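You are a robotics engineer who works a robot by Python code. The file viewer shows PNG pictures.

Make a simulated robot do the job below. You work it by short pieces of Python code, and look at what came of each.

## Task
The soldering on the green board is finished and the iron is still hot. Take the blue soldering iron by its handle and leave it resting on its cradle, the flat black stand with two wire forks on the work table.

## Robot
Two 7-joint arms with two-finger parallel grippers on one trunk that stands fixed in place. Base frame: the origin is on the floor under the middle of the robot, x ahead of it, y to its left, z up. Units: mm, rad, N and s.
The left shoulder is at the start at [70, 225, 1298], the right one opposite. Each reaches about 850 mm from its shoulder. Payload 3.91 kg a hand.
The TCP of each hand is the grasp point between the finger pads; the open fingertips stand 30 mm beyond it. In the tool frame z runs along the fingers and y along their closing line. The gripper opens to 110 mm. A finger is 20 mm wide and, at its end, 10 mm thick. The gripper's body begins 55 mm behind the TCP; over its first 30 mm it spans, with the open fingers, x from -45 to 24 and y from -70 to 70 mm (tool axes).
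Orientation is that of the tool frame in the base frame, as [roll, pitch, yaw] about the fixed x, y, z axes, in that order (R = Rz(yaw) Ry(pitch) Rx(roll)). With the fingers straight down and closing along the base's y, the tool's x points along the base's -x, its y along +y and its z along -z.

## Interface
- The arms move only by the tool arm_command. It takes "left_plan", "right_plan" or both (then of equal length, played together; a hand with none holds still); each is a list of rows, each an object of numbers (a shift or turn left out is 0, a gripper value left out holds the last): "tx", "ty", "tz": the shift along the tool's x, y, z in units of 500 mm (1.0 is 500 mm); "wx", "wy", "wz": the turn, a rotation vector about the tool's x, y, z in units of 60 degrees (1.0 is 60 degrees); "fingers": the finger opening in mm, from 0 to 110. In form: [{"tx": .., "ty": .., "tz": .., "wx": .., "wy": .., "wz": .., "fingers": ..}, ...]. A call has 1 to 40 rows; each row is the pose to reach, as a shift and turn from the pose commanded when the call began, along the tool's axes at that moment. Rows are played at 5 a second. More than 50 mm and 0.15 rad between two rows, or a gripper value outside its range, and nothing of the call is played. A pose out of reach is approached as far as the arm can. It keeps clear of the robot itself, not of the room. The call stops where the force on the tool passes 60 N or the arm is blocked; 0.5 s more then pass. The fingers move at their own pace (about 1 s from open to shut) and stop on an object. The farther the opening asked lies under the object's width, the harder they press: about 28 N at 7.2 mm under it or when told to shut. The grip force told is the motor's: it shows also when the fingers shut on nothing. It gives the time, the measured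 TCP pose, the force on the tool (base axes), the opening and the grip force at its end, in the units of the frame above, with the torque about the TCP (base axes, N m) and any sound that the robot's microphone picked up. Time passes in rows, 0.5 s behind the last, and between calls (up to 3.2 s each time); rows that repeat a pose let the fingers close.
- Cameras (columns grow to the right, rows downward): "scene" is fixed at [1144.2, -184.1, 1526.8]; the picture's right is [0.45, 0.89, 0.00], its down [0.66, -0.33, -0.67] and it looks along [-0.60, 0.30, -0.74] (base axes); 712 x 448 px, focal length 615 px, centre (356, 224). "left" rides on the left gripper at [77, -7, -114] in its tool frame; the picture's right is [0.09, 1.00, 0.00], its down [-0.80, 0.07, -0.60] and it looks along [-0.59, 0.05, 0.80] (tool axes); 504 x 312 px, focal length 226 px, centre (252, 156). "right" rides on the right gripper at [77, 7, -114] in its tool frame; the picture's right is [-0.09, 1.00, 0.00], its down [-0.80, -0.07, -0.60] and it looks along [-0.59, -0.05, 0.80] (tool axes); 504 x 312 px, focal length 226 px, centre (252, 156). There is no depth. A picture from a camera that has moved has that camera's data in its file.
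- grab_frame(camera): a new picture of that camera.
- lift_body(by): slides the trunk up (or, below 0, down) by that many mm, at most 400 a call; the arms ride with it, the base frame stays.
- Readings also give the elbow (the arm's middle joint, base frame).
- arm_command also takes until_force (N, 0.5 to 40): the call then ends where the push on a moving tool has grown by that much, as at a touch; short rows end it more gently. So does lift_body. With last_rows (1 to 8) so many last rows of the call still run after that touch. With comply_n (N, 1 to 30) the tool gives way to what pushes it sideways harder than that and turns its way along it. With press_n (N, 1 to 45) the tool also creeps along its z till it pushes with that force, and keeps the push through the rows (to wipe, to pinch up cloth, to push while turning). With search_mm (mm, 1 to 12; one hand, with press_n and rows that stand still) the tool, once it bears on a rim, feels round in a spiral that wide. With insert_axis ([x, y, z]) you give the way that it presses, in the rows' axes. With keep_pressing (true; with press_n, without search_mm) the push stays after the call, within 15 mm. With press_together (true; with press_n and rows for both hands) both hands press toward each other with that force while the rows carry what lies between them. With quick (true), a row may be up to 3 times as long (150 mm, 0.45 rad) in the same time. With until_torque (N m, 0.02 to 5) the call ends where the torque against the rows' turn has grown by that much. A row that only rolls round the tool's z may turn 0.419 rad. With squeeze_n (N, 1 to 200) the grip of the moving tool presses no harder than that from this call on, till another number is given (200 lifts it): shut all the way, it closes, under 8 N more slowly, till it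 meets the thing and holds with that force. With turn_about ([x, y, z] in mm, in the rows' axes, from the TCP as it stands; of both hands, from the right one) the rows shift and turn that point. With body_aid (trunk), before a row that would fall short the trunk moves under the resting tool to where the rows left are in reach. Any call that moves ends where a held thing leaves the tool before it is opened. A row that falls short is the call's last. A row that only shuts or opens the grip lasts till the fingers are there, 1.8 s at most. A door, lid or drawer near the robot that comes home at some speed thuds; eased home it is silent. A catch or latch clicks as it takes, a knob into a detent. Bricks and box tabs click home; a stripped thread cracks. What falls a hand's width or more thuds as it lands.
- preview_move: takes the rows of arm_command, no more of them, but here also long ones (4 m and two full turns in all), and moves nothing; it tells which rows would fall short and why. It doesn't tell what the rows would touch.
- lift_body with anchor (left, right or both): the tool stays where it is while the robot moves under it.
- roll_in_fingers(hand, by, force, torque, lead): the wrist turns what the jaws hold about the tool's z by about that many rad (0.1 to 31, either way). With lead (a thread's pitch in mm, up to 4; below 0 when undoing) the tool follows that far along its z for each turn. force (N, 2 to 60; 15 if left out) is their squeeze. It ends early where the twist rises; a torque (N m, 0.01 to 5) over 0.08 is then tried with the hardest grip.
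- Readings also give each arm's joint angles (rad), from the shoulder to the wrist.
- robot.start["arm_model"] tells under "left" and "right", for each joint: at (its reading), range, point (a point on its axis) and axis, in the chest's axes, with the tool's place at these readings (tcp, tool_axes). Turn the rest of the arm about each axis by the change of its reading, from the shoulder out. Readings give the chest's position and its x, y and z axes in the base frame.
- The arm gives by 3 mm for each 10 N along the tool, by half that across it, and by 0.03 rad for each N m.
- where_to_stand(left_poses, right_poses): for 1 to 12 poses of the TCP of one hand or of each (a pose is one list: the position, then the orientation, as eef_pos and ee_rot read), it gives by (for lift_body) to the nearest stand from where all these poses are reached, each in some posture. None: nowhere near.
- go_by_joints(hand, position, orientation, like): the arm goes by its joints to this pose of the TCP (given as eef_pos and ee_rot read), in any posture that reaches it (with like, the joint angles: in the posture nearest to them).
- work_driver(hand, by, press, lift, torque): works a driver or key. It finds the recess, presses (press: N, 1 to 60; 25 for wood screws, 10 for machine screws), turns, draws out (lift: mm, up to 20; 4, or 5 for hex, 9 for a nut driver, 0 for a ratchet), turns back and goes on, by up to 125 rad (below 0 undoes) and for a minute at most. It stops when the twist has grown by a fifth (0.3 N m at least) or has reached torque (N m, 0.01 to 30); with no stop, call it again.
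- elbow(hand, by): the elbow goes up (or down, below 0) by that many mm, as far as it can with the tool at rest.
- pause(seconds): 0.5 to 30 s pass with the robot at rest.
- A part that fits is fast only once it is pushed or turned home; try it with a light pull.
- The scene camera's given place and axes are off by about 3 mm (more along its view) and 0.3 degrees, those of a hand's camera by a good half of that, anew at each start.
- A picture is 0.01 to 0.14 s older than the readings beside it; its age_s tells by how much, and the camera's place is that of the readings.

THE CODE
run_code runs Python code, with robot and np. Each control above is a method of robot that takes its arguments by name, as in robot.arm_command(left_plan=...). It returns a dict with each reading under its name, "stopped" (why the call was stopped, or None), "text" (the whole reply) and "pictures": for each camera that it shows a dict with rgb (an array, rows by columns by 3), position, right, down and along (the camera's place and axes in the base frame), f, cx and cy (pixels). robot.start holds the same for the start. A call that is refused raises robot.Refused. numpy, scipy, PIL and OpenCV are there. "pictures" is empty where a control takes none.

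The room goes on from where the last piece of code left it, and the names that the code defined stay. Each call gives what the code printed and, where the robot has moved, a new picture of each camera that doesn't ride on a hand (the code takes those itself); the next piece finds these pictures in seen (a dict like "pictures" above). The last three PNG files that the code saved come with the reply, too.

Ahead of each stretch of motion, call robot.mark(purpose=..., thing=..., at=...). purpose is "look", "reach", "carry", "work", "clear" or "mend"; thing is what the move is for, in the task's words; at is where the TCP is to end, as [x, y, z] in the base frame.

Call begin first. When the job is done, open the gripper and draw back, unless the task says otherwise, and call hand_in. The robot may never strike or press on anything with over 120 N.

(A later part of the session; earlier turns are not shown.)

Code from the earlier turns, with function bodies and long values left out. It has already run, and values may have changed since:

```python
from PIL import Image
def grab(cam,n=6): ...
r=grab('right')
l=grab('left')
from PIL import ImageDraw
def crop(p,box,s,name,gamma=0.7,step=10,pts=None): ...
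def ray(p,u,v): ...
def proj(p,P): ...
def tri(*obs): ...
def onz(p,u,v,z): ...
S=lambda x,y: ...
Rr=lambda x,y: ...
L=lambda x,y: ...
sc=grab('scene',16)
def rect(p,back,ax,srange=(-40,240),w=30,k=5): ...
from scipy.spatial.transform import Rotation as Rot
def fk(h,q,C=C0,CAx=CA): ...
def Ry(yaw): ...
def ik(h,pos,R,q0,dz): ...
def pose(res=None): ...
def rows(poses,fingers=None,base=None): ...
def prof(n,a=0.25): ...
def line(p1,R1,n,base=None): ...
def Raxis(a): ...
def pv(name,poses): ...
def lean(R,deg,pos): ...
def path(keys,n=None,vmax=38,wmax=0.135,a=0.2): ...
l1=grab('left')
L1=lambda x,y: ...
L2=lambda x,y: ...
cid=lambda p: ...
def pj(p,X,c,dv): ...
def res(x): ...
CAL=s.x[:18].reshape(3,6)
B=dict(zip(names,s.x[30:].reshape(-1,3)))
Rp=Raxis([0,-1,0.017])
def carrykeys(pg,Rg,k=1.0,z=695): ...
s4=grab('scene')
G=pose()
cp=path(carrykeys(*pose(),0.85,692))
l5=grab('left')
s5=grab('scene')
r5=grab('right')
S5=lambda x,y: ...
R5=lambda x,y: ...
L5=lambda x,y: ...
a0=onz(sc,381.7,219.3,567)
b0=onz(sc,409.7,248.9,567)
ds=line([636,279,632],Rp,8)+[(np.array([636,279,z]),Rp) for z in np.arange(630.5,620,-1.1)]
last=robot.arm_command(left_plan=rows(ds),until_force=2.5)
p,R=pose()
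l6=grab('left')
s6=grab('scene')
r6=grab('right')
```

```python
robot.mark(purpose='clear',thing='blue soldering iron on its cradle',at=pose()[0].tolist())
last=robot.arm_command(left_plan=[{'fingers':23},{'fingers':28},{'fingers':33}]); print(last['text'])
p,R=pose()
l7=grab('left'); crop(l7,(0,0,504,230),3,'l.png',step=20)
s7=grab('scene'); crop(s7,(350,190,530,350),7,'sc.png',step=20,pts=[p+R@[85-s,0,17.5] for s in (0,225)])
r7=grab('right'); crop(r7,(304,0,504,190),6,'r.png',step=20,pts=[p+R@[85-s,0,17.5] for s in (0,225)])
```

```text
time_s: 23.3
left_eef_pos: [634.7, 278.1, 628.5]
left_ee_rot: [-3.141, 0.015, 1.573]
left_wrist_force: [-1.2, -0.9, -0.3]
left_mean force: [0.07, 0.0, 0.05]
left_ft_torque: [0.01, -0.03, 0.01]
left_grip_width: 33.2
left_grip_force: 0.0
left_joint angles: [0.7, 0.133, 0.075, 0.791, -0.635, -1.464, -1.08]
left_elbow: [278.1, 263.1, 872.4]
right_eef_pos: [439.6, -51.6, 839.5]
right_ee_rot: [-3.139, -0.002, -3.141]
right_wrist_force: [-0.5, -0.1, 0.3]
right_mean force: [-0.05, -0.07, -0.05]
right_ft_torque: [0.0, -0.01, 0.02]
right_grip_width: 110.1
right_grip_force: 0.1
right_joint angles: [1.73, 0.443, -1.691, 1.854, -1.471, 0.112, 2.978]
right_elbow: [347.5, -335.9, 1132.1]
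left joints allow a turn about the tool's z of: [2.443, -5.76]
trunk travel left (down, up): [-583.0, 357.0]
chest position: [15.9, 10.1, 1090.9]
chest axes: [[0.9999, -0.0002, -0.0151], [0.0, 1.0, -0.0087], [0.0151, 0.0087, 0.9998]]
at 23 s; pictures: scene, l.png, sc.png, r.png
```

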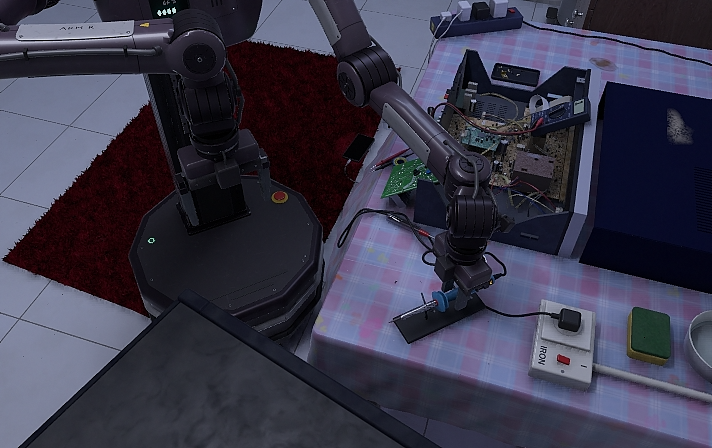

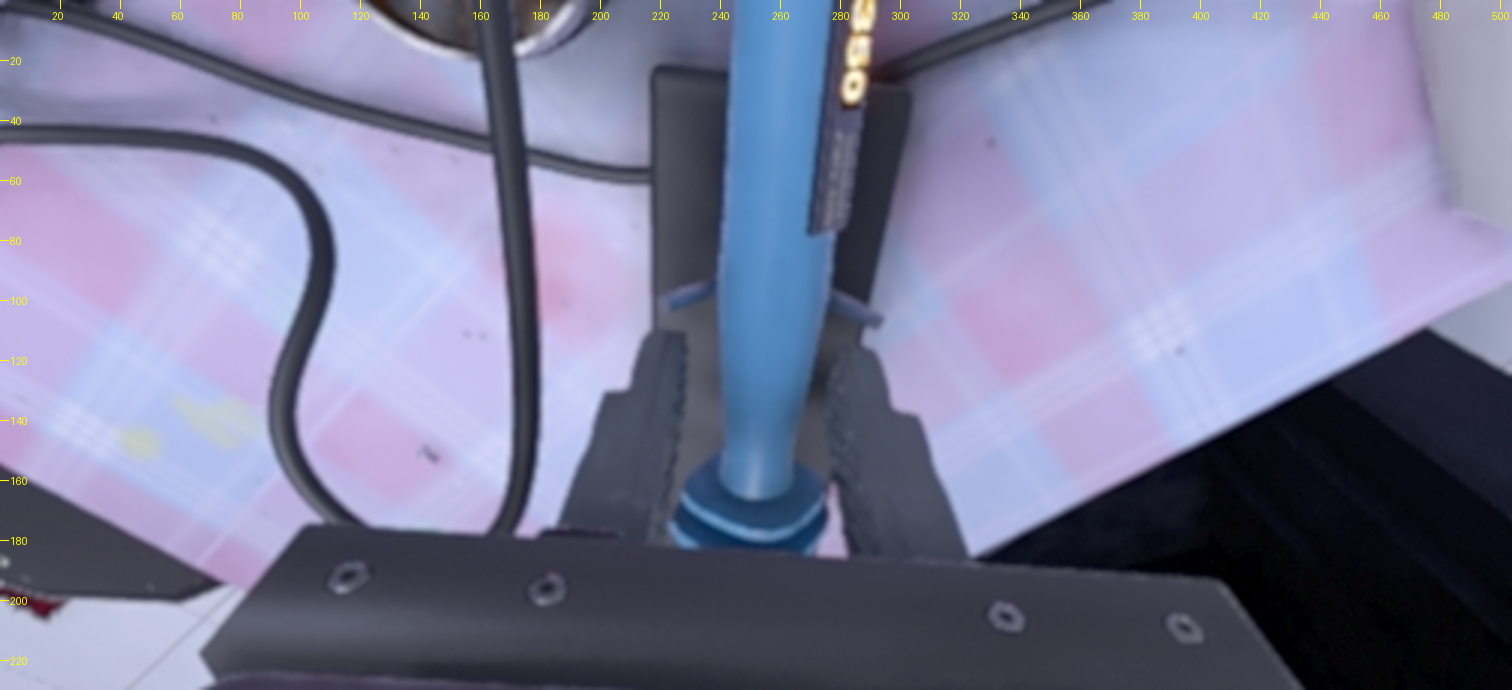

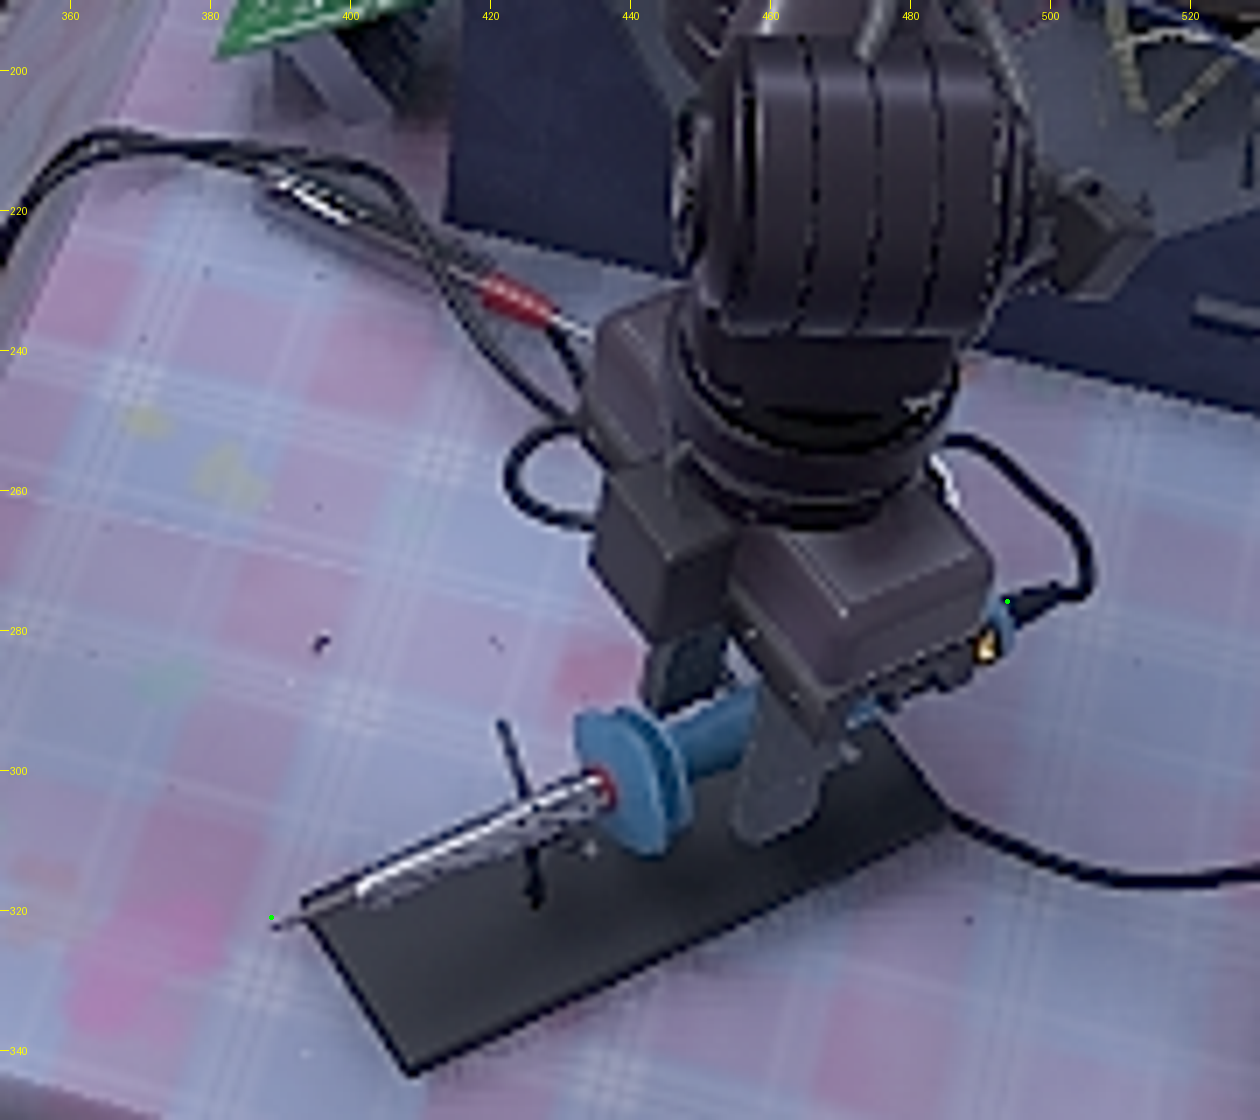

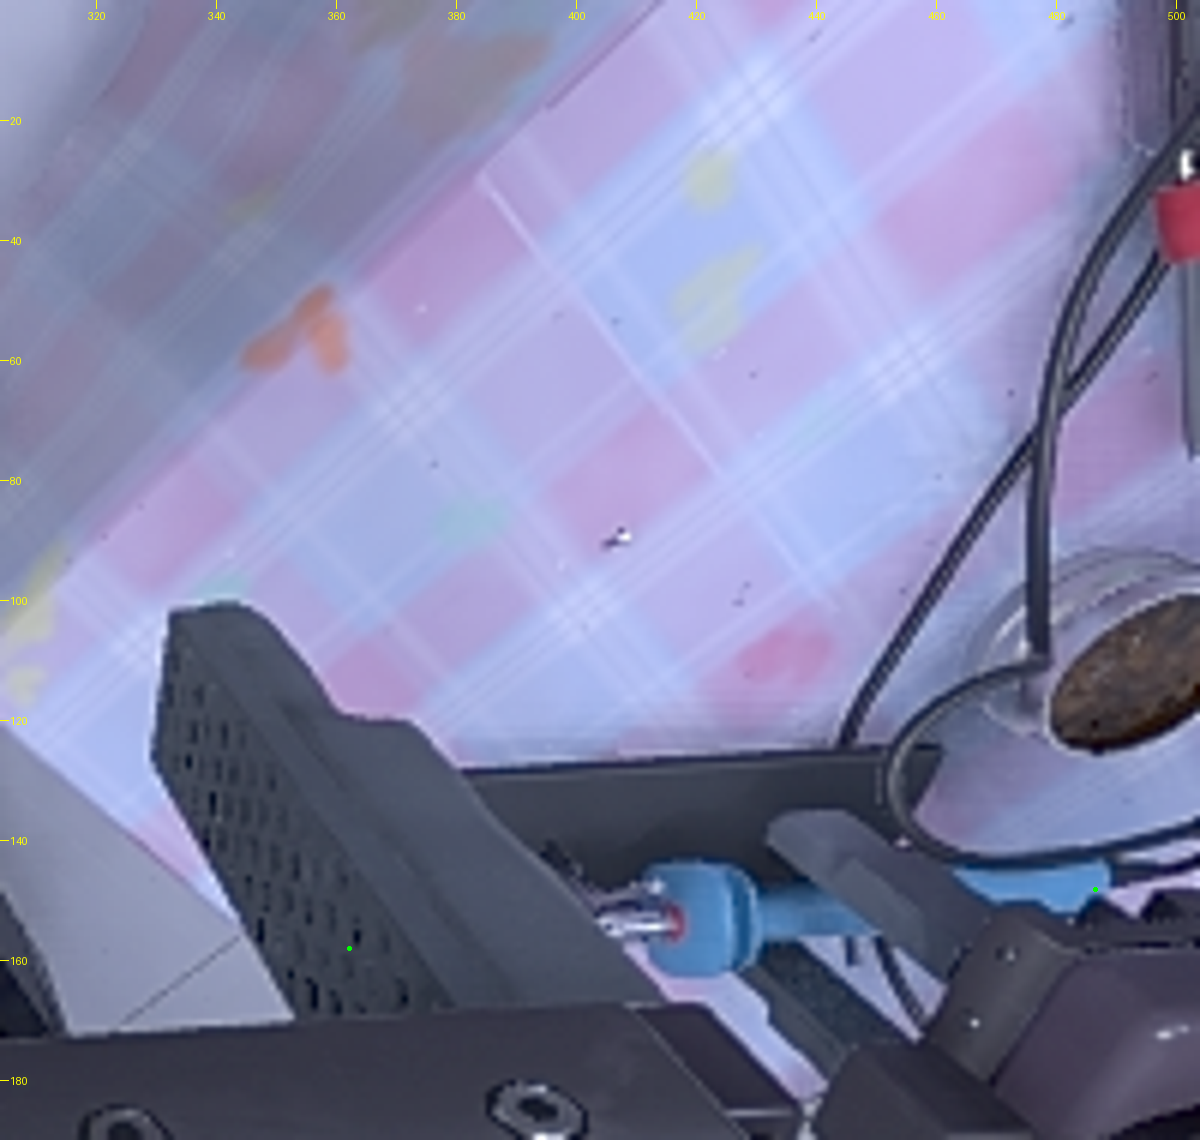

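```python
p0,R0=pose()
wd=line(p0+[0,0,105],R0,6)
t=robot.preview_move(left_plan=rows(wd))['text']; print(t)
if 'every row' in t:
    robot.mark(purpose='clear',thing='blue soldering iron on its cradle',at=wd[-1][0].round().tolist())
    last=robot.arm_command(left_plan=rows(wd)); print(last['text'])
    l8=grab('left'); crop(l8,(0,0,504,230),3,'l.png',step=20)
    s8=grab('scene'); crop(s8,(350,190,530,350),7,'sc.png',step=20)
    r8=grab('right'); crop(r8,(304,0,504,190),6,'r.png',step=20)
```

```text
every row is in reach
time_s: 25.4
left_eef_pos: [634.3, 277.5, 732.8]
left_ee_rot: [-3.141, 0.017, 1.573]
left_wrist_force: [0.1, 0.0, 0.6]
left_ft_torque: [0.01, 0.0, 0.0]
left_grip_width: 33.2
left_grip_force: 0.0
left_joint angles: [0.726, 0.016, 0.3, 1.061, -0.768, -1.824, -1.056]
left_elbow: [285.5, 235.6, 873.0]
right_eef_pos: [439.5, -51.6, 839.5]
right_ee_rot: [-3.139, -0.002, -3.141]
right_wrist_force: [0.0, -1.5, 0.3]
right_ft_torque: [0.0, -0.01, 0.04]
right_grip_width: 110.1
right_grip_force: 0.0
right_joint angles: [1.73, 0.443, -1.691, 1.854, -1.471, 0.112, 2.979]
right_elbow: [347.5, -335.9, 1132.1]
left joints allow a turn about the tool's z of: [2.618, -0.873]
trunk travel left (down, up): [-583.0, 357.0]
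chest position: [15.8, 10.0, 1090.9]
chest axes: [[0.9999, -0.0001, -0.015], [0.0, 1.0, -0.0086], [0.015, 0.0086, 0.9998]]
at 25 s; pictures: scene, l.png, sc.png, r.png
```

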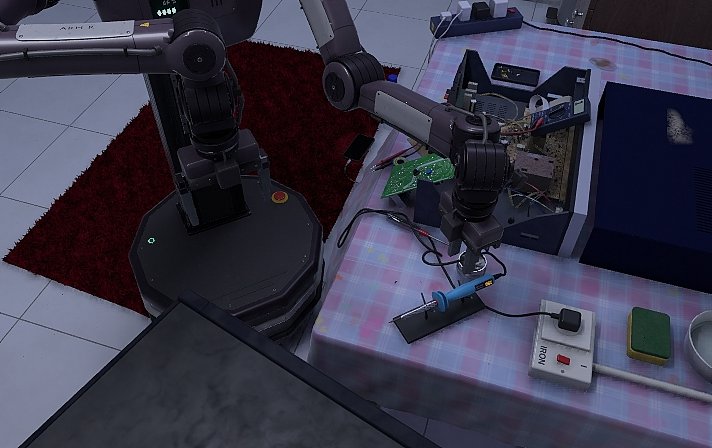

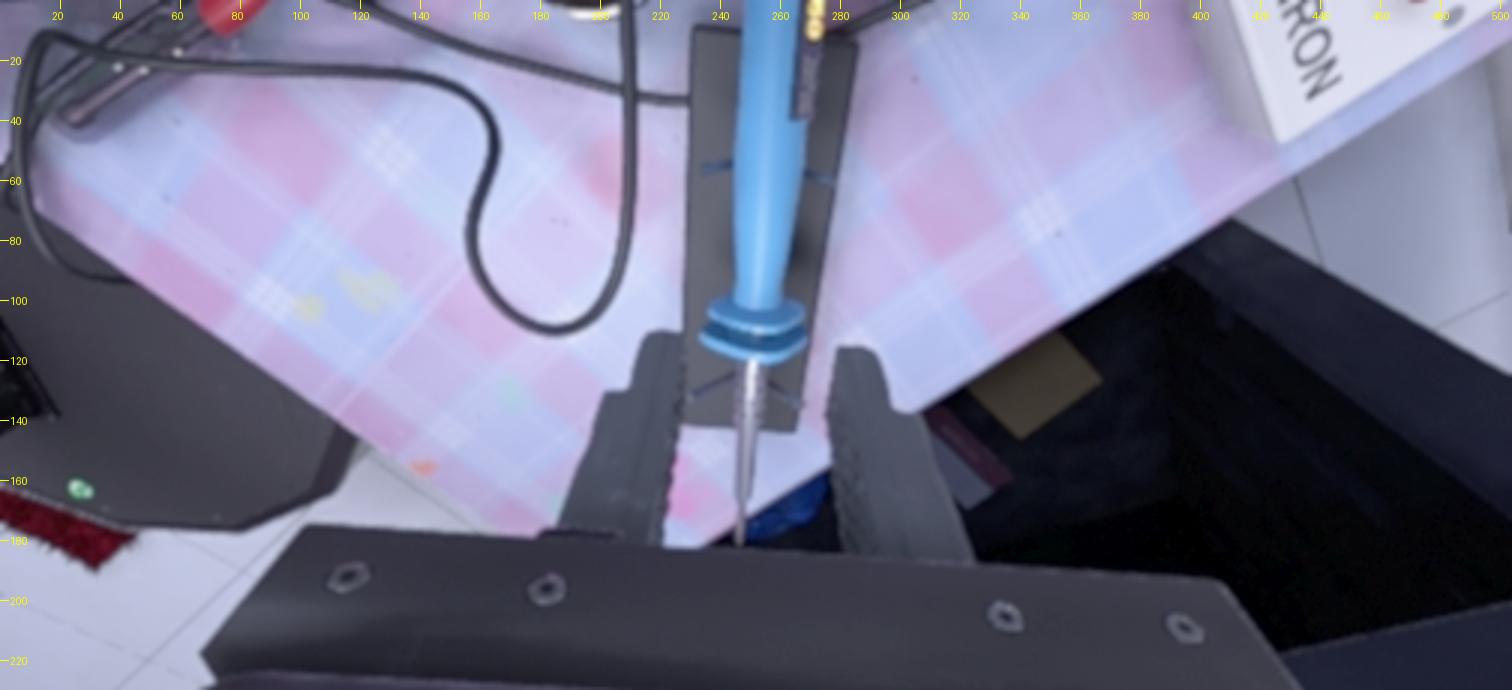

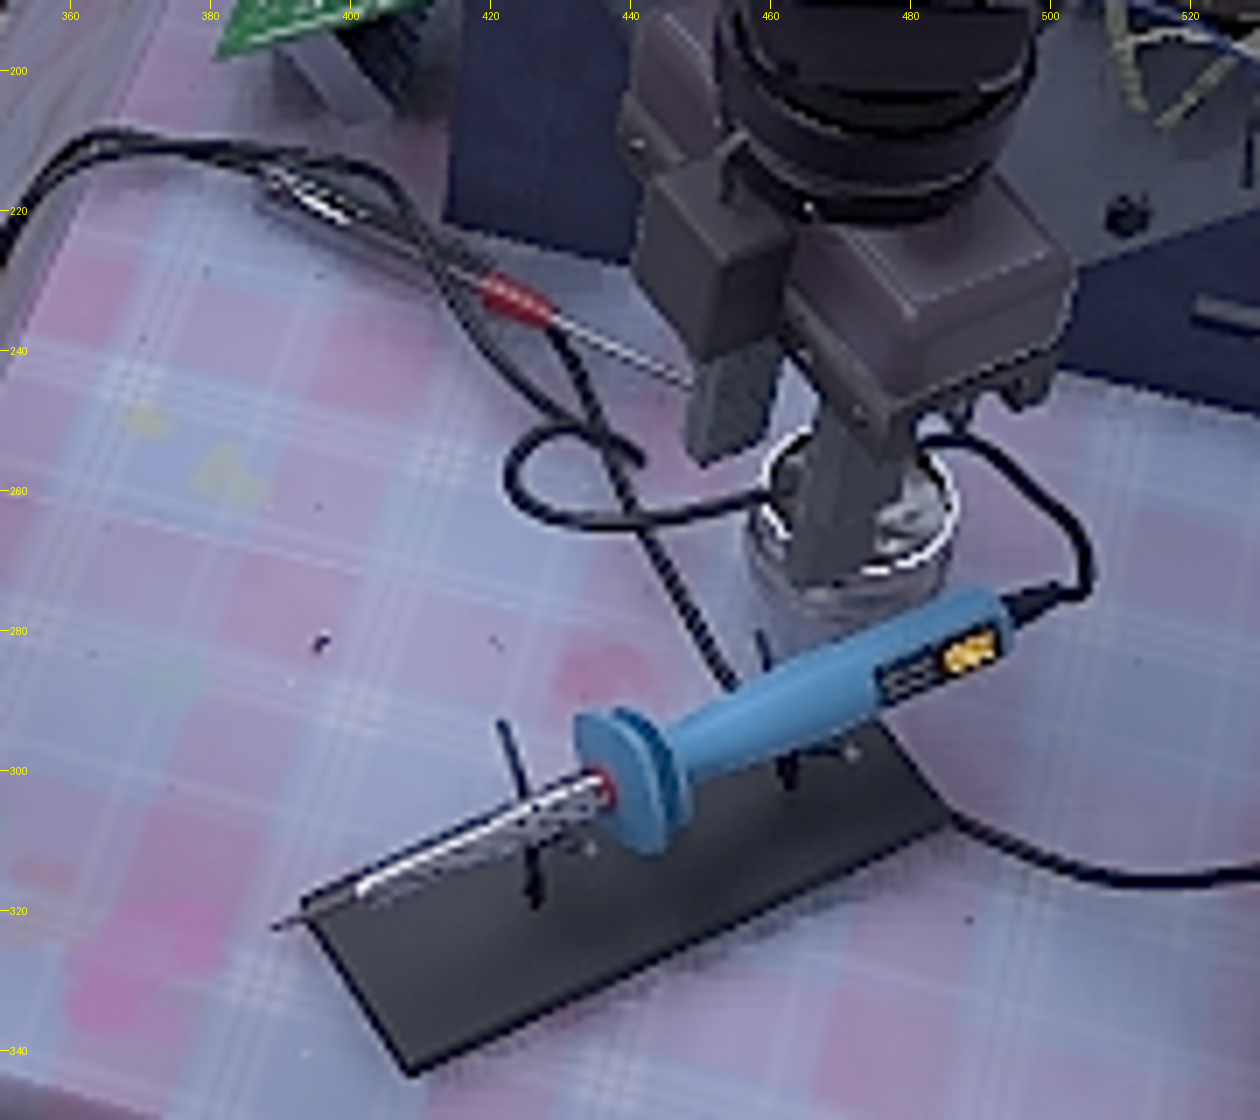

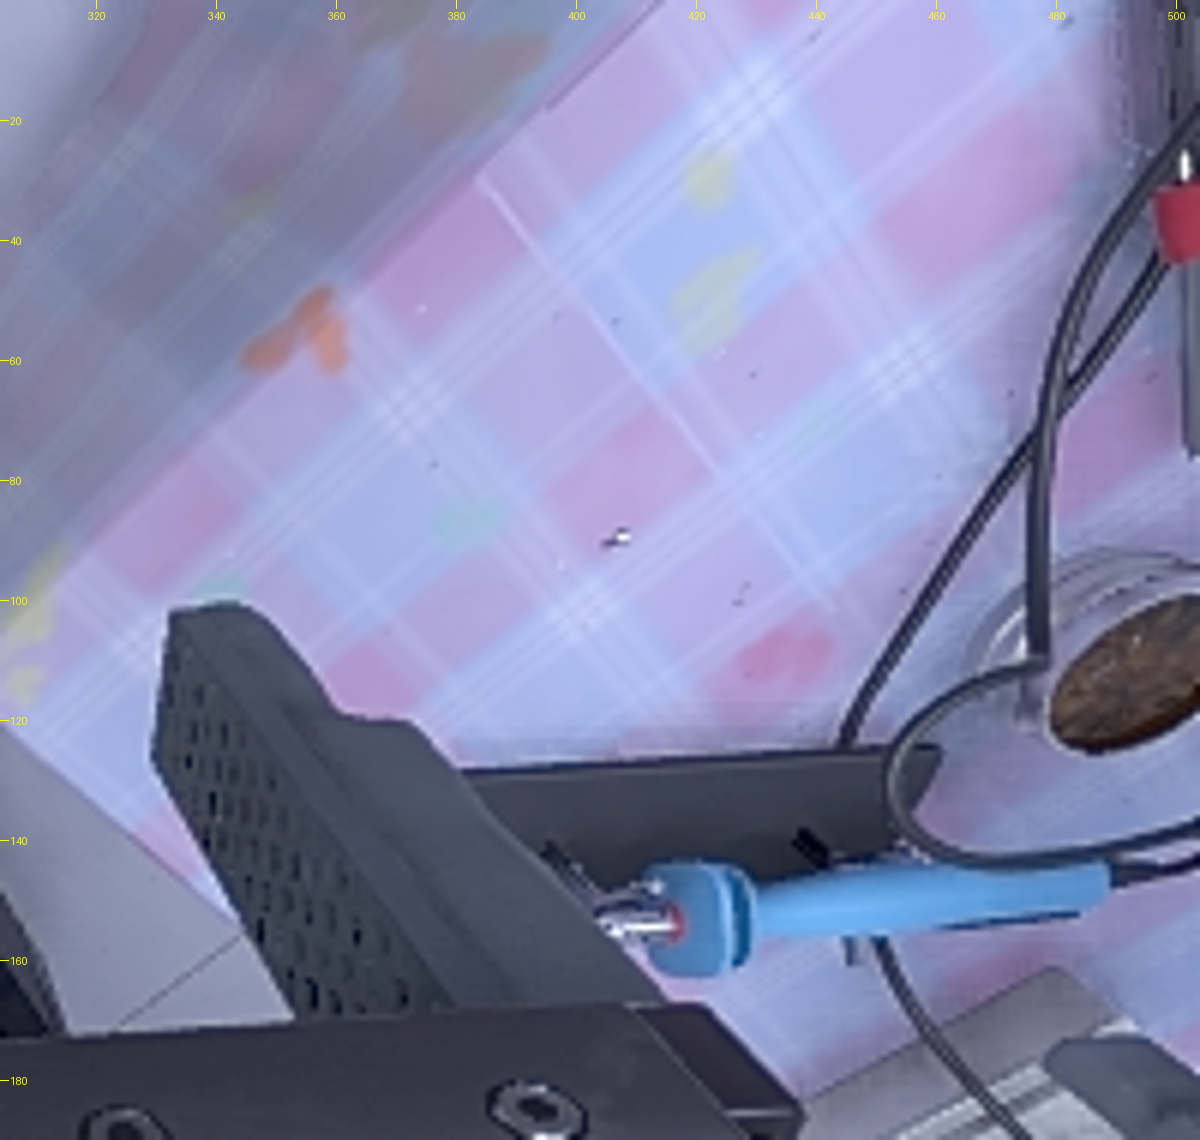

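```python
crop(l1,(225,75,365,195),9,'a.png',gamma=0.7)
crop(l8,(0,0,130,70),10,'b.png',gamma=0.6)
crop(l,(110,0,290,130),7,'c.png',gamma=0.6)
```

```text
at 25 s; pictures: a.png, b.png, c.png
```

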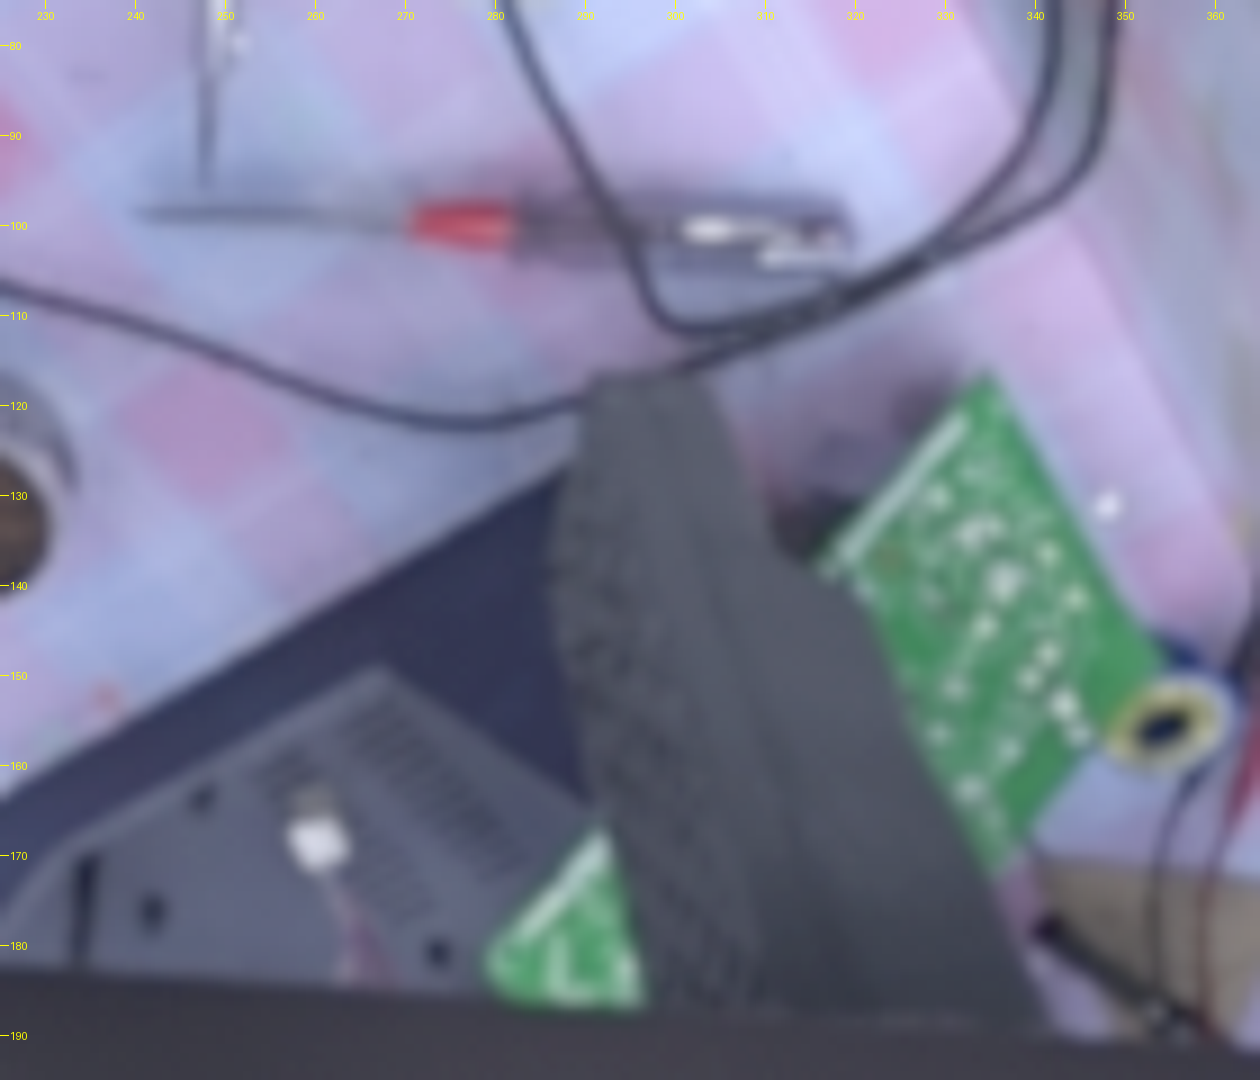

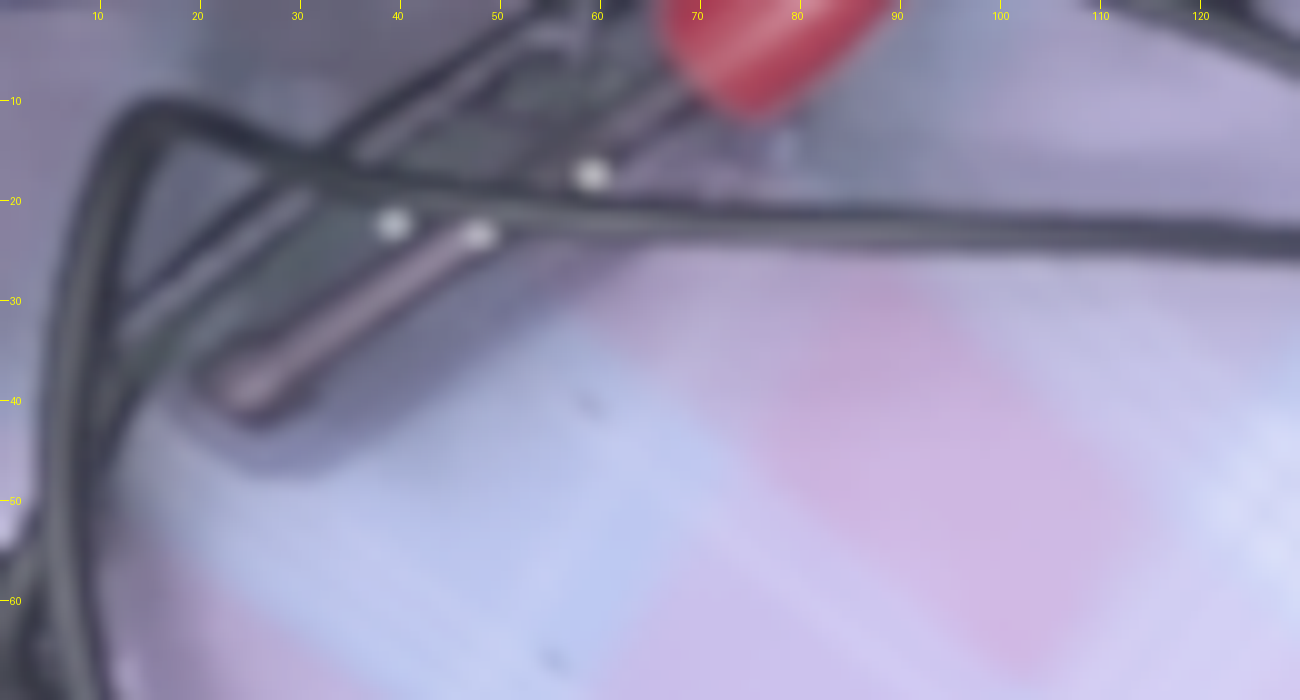

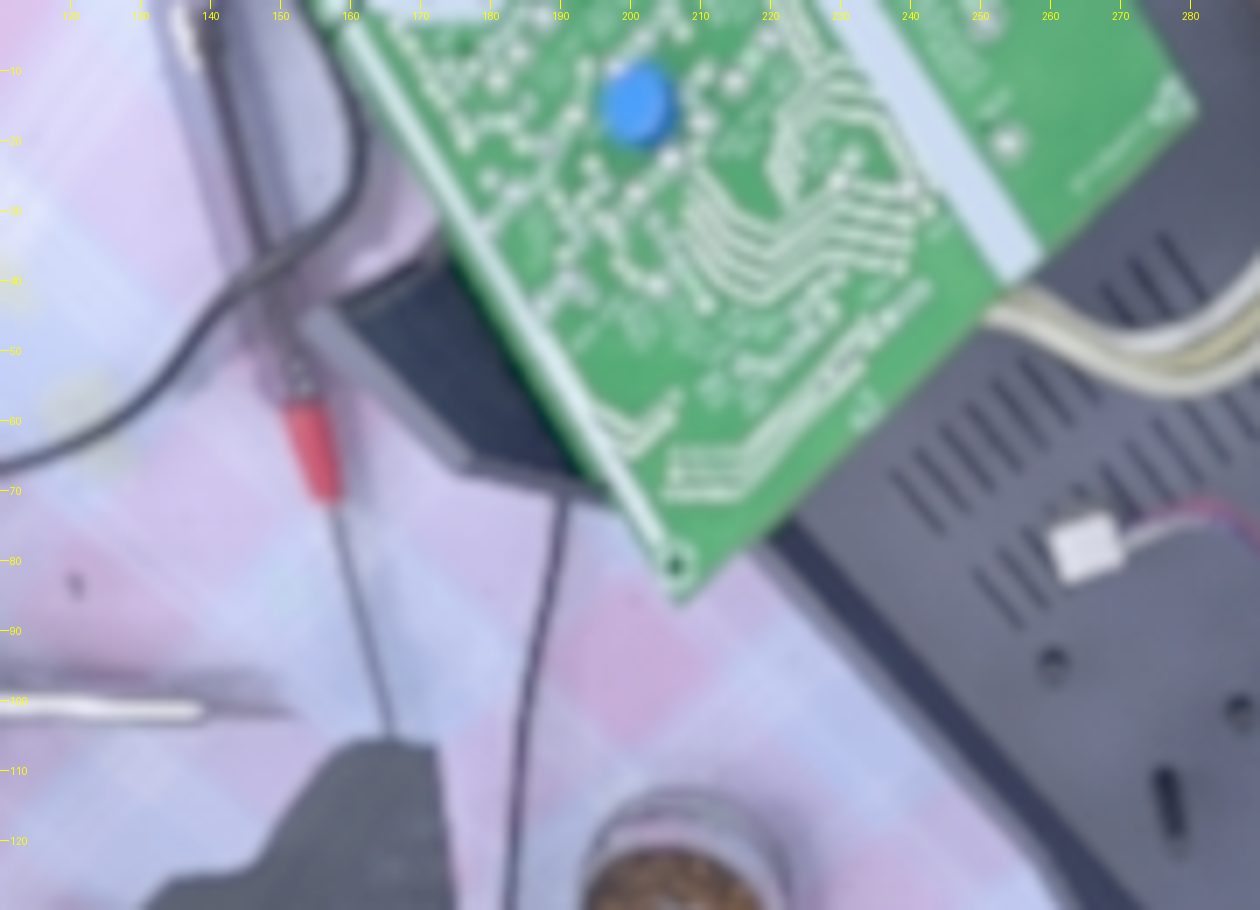

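```python
crop(sc,(365,135,505,275),8,'a.png',gamma=0.55)
crop(r,(424,0,504,100),9,'b.png',gamma=0.6)
crop(r8,(424,0,504,100),9,'c.png',gamma=0.6)
```

```text
at 25 s; pictures: a.png, b.png, c.png
```

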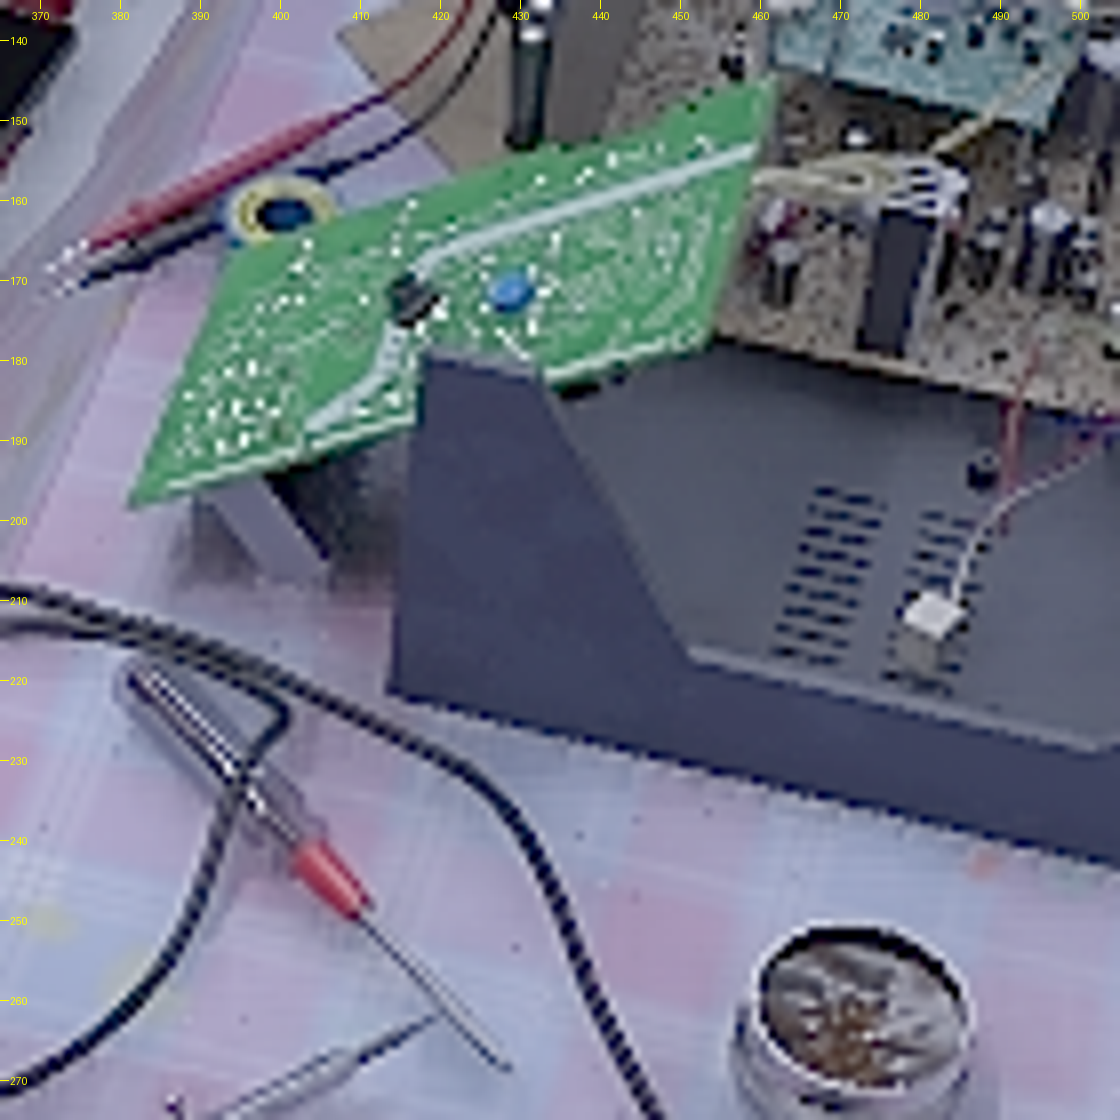

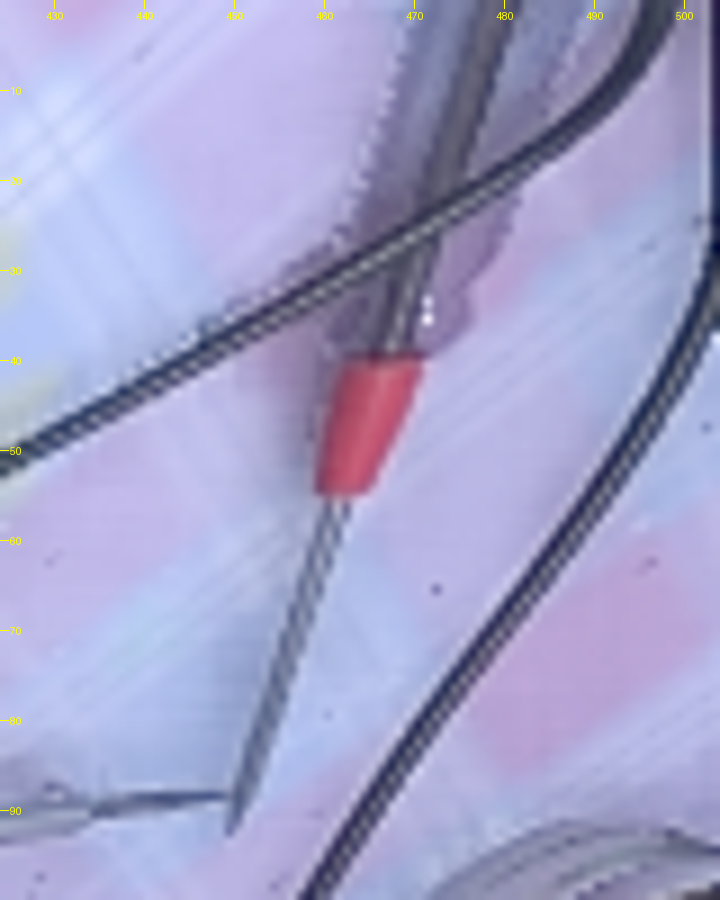

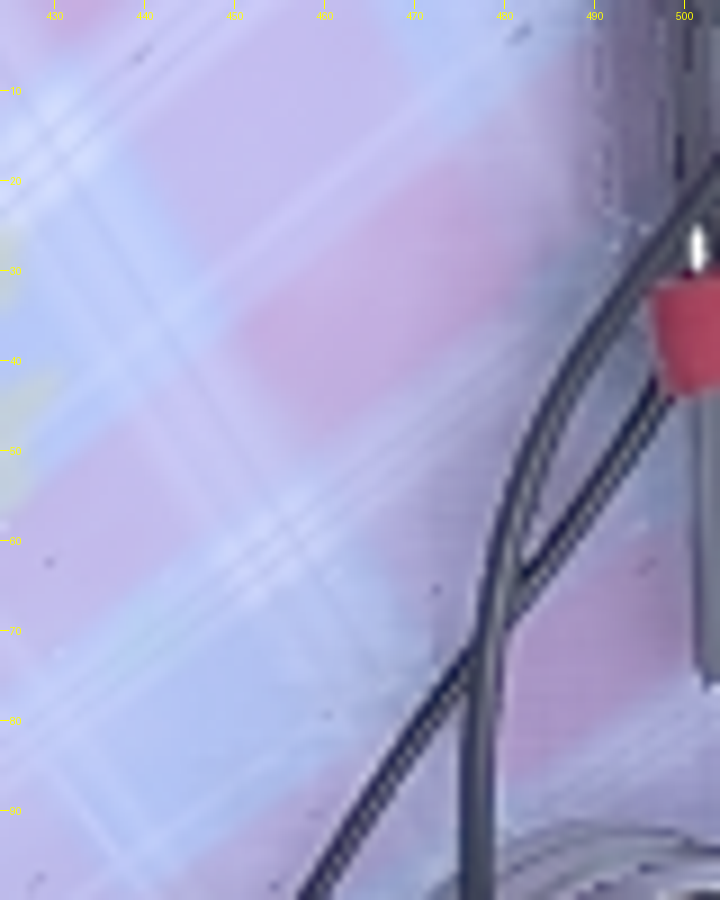

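```python
def cal(p,i):
    q=dict(p); c=CAL[i]; M=np.array([p['right'],p['down'],p['along']])
    q['position']=p['position']+M.T@c[:3]; q['right'],q['down'],q['along']=Rot.from_rotvec(c[3:]).as_matrix()@M; return q
cs,cr,cl=cal(s8,0),cal(r8,1),cal(l8,2); cl0,cl1,cr0=cal(l,2),cal(l1,2),cal(r,1)
ps=np.array([(200,150),(280,158),(350,166),(385,180),(410,220),(435,265),(462,318),(490,360),(530,400),(580,430),(620,450),(640,462),(620,440),(580,428),(545,433),(515,460),(513,490),(545,517),(600,525),(660,517),(720,503),(770,495),(920,442),(965,440),(1010,470),(1070,520),(1087,565),(1080,592)])/7+(350,190)
pr=np.array([(1260,50),(1200,108),(1140,190),(1090,275),(1062,355),(1045,430),(1038,520),(1038,620),(1042,660),(1000,670),(950,695),(905,735),(890,780),(905,825),(950,853),(1020,860),(1100,848),(1200,825)])/6+(304,0)
pl=np.array([(22,200),(20,130),(30,65),(47,35),(90,48),(150,62),(250,68),(390,73),(440,82),(480,110),(494,148),(482,195),(471,245),(485,290),(520,322),(560,331),(600,308),(622,255),(630,160),(628,0)])/3
def dpoly(u,P):
    a=P[:-1];d=P[1:]-a;t=np.clip(((u-a)*d).sum(1)/(d*d).sum(1),0,1);return np.linalg.norm(a+d*t[:,None]-u,axis=1).min()
cord=[]
for u,v in ps[:22]:
    best=[]
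    for z in np.arange(558,700,1.):
        X=onz(cs,u,v,z); ur=np.array(proj(cr,X)); e1=dpoly(ur,pr) if ur[0]<504 and ur[1]>0 else 1.5
        best.append((np.hypot(e1,dpoly(np.array(proj(cl,X)),pl)),*X))
    b=min(best);print(np.round(b,1));cord.append(b[1:])
cord=np.array(cord)
e0=tri((cs,365+132/8,135+675/8),(cl1,225+848/9,75+238/9)); e1=tri((cs,388.3,215.2),(cl,23.5,39)); print('handle end',e0,e1)
r1=tri((cs,350+553/7,190+317/7),(cr,502.3,43)); r0=tri((cs,409.7,248.9),(cr0,424+341/9,491/9),(cl1,270.6,99.8)); print('red end',r0,r1)
d1=(r1[0]-e1[0]);d1/=np.linalg.norm(d1); d0=B['driver tip']-e0[0];Ld=np.linalg.norm(d0);d0/=Ld
print(Ld,d0,d1,np.degrees(np.arccos(d0@d1)),'tip now',r1[0]+62*d1,proj(cr,r1[0]+62*d1))
for s in (0,40,60,80,100,160): print(s,np.linalg.norm(e1[0]+s*d1-e0[0]-s*d0).round(1))
A=lambda x,y:(cs,365+x/8,135+y/8)
print('wall top1',tri(A(420,358),(cl0,110+303/7,318/7)))
print('wall top2',tri(A(538,378),(cl0,110+455/7,473/7)))
print('wall low',tri(A(688,660),(cl1,225+378/9,75+665/9)))
print('green low',tri(A(130,508),(cl1,225+988/9,75+370/9)))
print('green high',tri(A(708,346),(cl0,110+682/7,604/7),(cl1,225+484/9,75+965/9)))
print('wall foot',onz(*A(386,692),559.5),onz(*A(1118,866),559.5))
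print('fixed cord',[onz(*A(x,y),562) for x,y in ((150,645),(290,690),(400,740),(470,772),(520,830),(560,920),(600,1010),(655,1115))])
```

```text
[  1.5 362.3 267.4 578. ]
[  1.5 370.5 291.  571. ]
[  1.5 385.4 306.9 574. ]
[  1.5 396.8 312.5 576. ]
[  1.5 416.  309.9 578. ]
[  0.6 433.5 308.5 576. ]
[  2.  451.6 307.6 571. ]
[  2.9 467.3 308.1 568. ]
[  2.9 486.4 310.1 569. ]
[  1.2 508.7 312.4 578. ]
[5.000e-01 5.267e+02 3.135e+02 5.880e+02]
[4.000e-01 5.506e+02 3.018e+02 6.150e+02]
[  1.6 525.6 313.8 591. ]
[  0.9 508.1 312.8 578. ]
[  3.7 543.5 273.7 635. ]
[  1.5 548.6 261.1 636. ]
[  1.5 559.9 253.3 640. ]
[  2.7 573.4 254.7 643. ]
[  2.9 584.7 264.1 647. ]
[  3.5 592.  277.4 651. ]
[  4.  595.1 293.9 651. ]
[  3.9 596.2 309.3 647. ]
handle end (array([374.9, 269.2, 565.2]), [[0.4, -0.2], [0.2, -0.5]]) (array([375.5, 285.2, 566.1]), [[0.3, 1.4], [-3.7, -0.1]])
red end (array([475.7, 279.3, 568.7]), [[0.2, -0.0], [0.3, 0.1], [0.2, -0.4]]) (array([461.2, 333.8, 568.8]), [[0.1, -0.3], [-0.8, 0.1]])
164.00360568265535 [0.99459867 0.09920999 0.03051005] [0.86953603 0.49310912 0.02739495] 23.8515024057756 tip now [515.11123416 364.37276523 570.49848696] (np.float64(503.4932830824228), np.float64(76.89668152909205))
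0 16.0
40 32.1
60 40.2
80 48.4
100 56.7
160 81.4
wall top1 (array([410. , 325.8, 686.3]), [[0.0, 0.1], [-0.2, -0.1]])
wall top2 (array([430.8, 347.2, 688.1]), [[0.1, 0.1], [-0.3, -0.2]])
wall low (array([466.2, 379.2, 605. ]), [[-0.0, -0.0], [-0.0, -0.1]])
green low (array([343.8, 283.8, 593.4]), [[0.2, -0.1], [0.1, -0.3]])
green high (array([446.4, 385.3, 696.8]), [[0.1, -0.3], [0.0, 0.1], [-0.1, -0.4]])
wall foot [406.5 328.4 559.5] [544.4 466.7 559.5]
fixed cord [array([365.1, 279.1, 562. ]), array([396.3, 304.6, 562. ]), array([424.9, 321.6, 562. ]), array([442.9, 332.3, 562. ]), array([466.1, 333.5, 562. ]), array([496.7, 326.7, 562. ]), array([526.4, 320.1, 562. ]), array([560.8, 314.6, 562. ])]
at 25 s; pictures: none, as the robot has not moved
```

```python
def boxes(w):
    h=w/2
    return {'tipA':(-10,10,h,h+10,5,30),'tipB':(-10,10,-h-10,-h,5,30),'fA':(-13,13,h,h+16,-55,5),'fB':(-13,13,-h-16,-h,-55,5),
     'rail':(-22,24,-55,55,-75,-55),'body':(-25,25,-62,62,-120,-75),'box':(-50,-22,-18,18,-120,-68),'wrist':(-42,42,-42,42,-190,-120),'cam':(65,108,-24,10,-148,-104),'arm':(40,95,-20,6,-160,-135)}
def overlay(p,P,R,w,box,s,name):
    crop(p,box,s,name,gamma=0.5,step=20); im=Image.open(name); d=ImageDraw.Draw(im)
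    for b in boxes(w).values():
        V=[np.array([b[i],b[2+j],b[4+k]]) for i in (0,1) for j in (0,1) for k in (0,1)]
        U=[tuple((np.array(proj(p,P+R@v))-box[:2])*s) for v in V]
        for i in range(8):
            for m in (1,2,4):
                if not i&m: d.line([U[i],U[i|m]],fill='lime')
    im.save(name)
overlay(cs,*pose(),33,(420,130,540,290),7,'a.png')
overlay(cal(s4,0),*G,18.5,(285,190,405,320),8,'b.png')
```

```text
at 25 s; pictures: a.png, b.png
```

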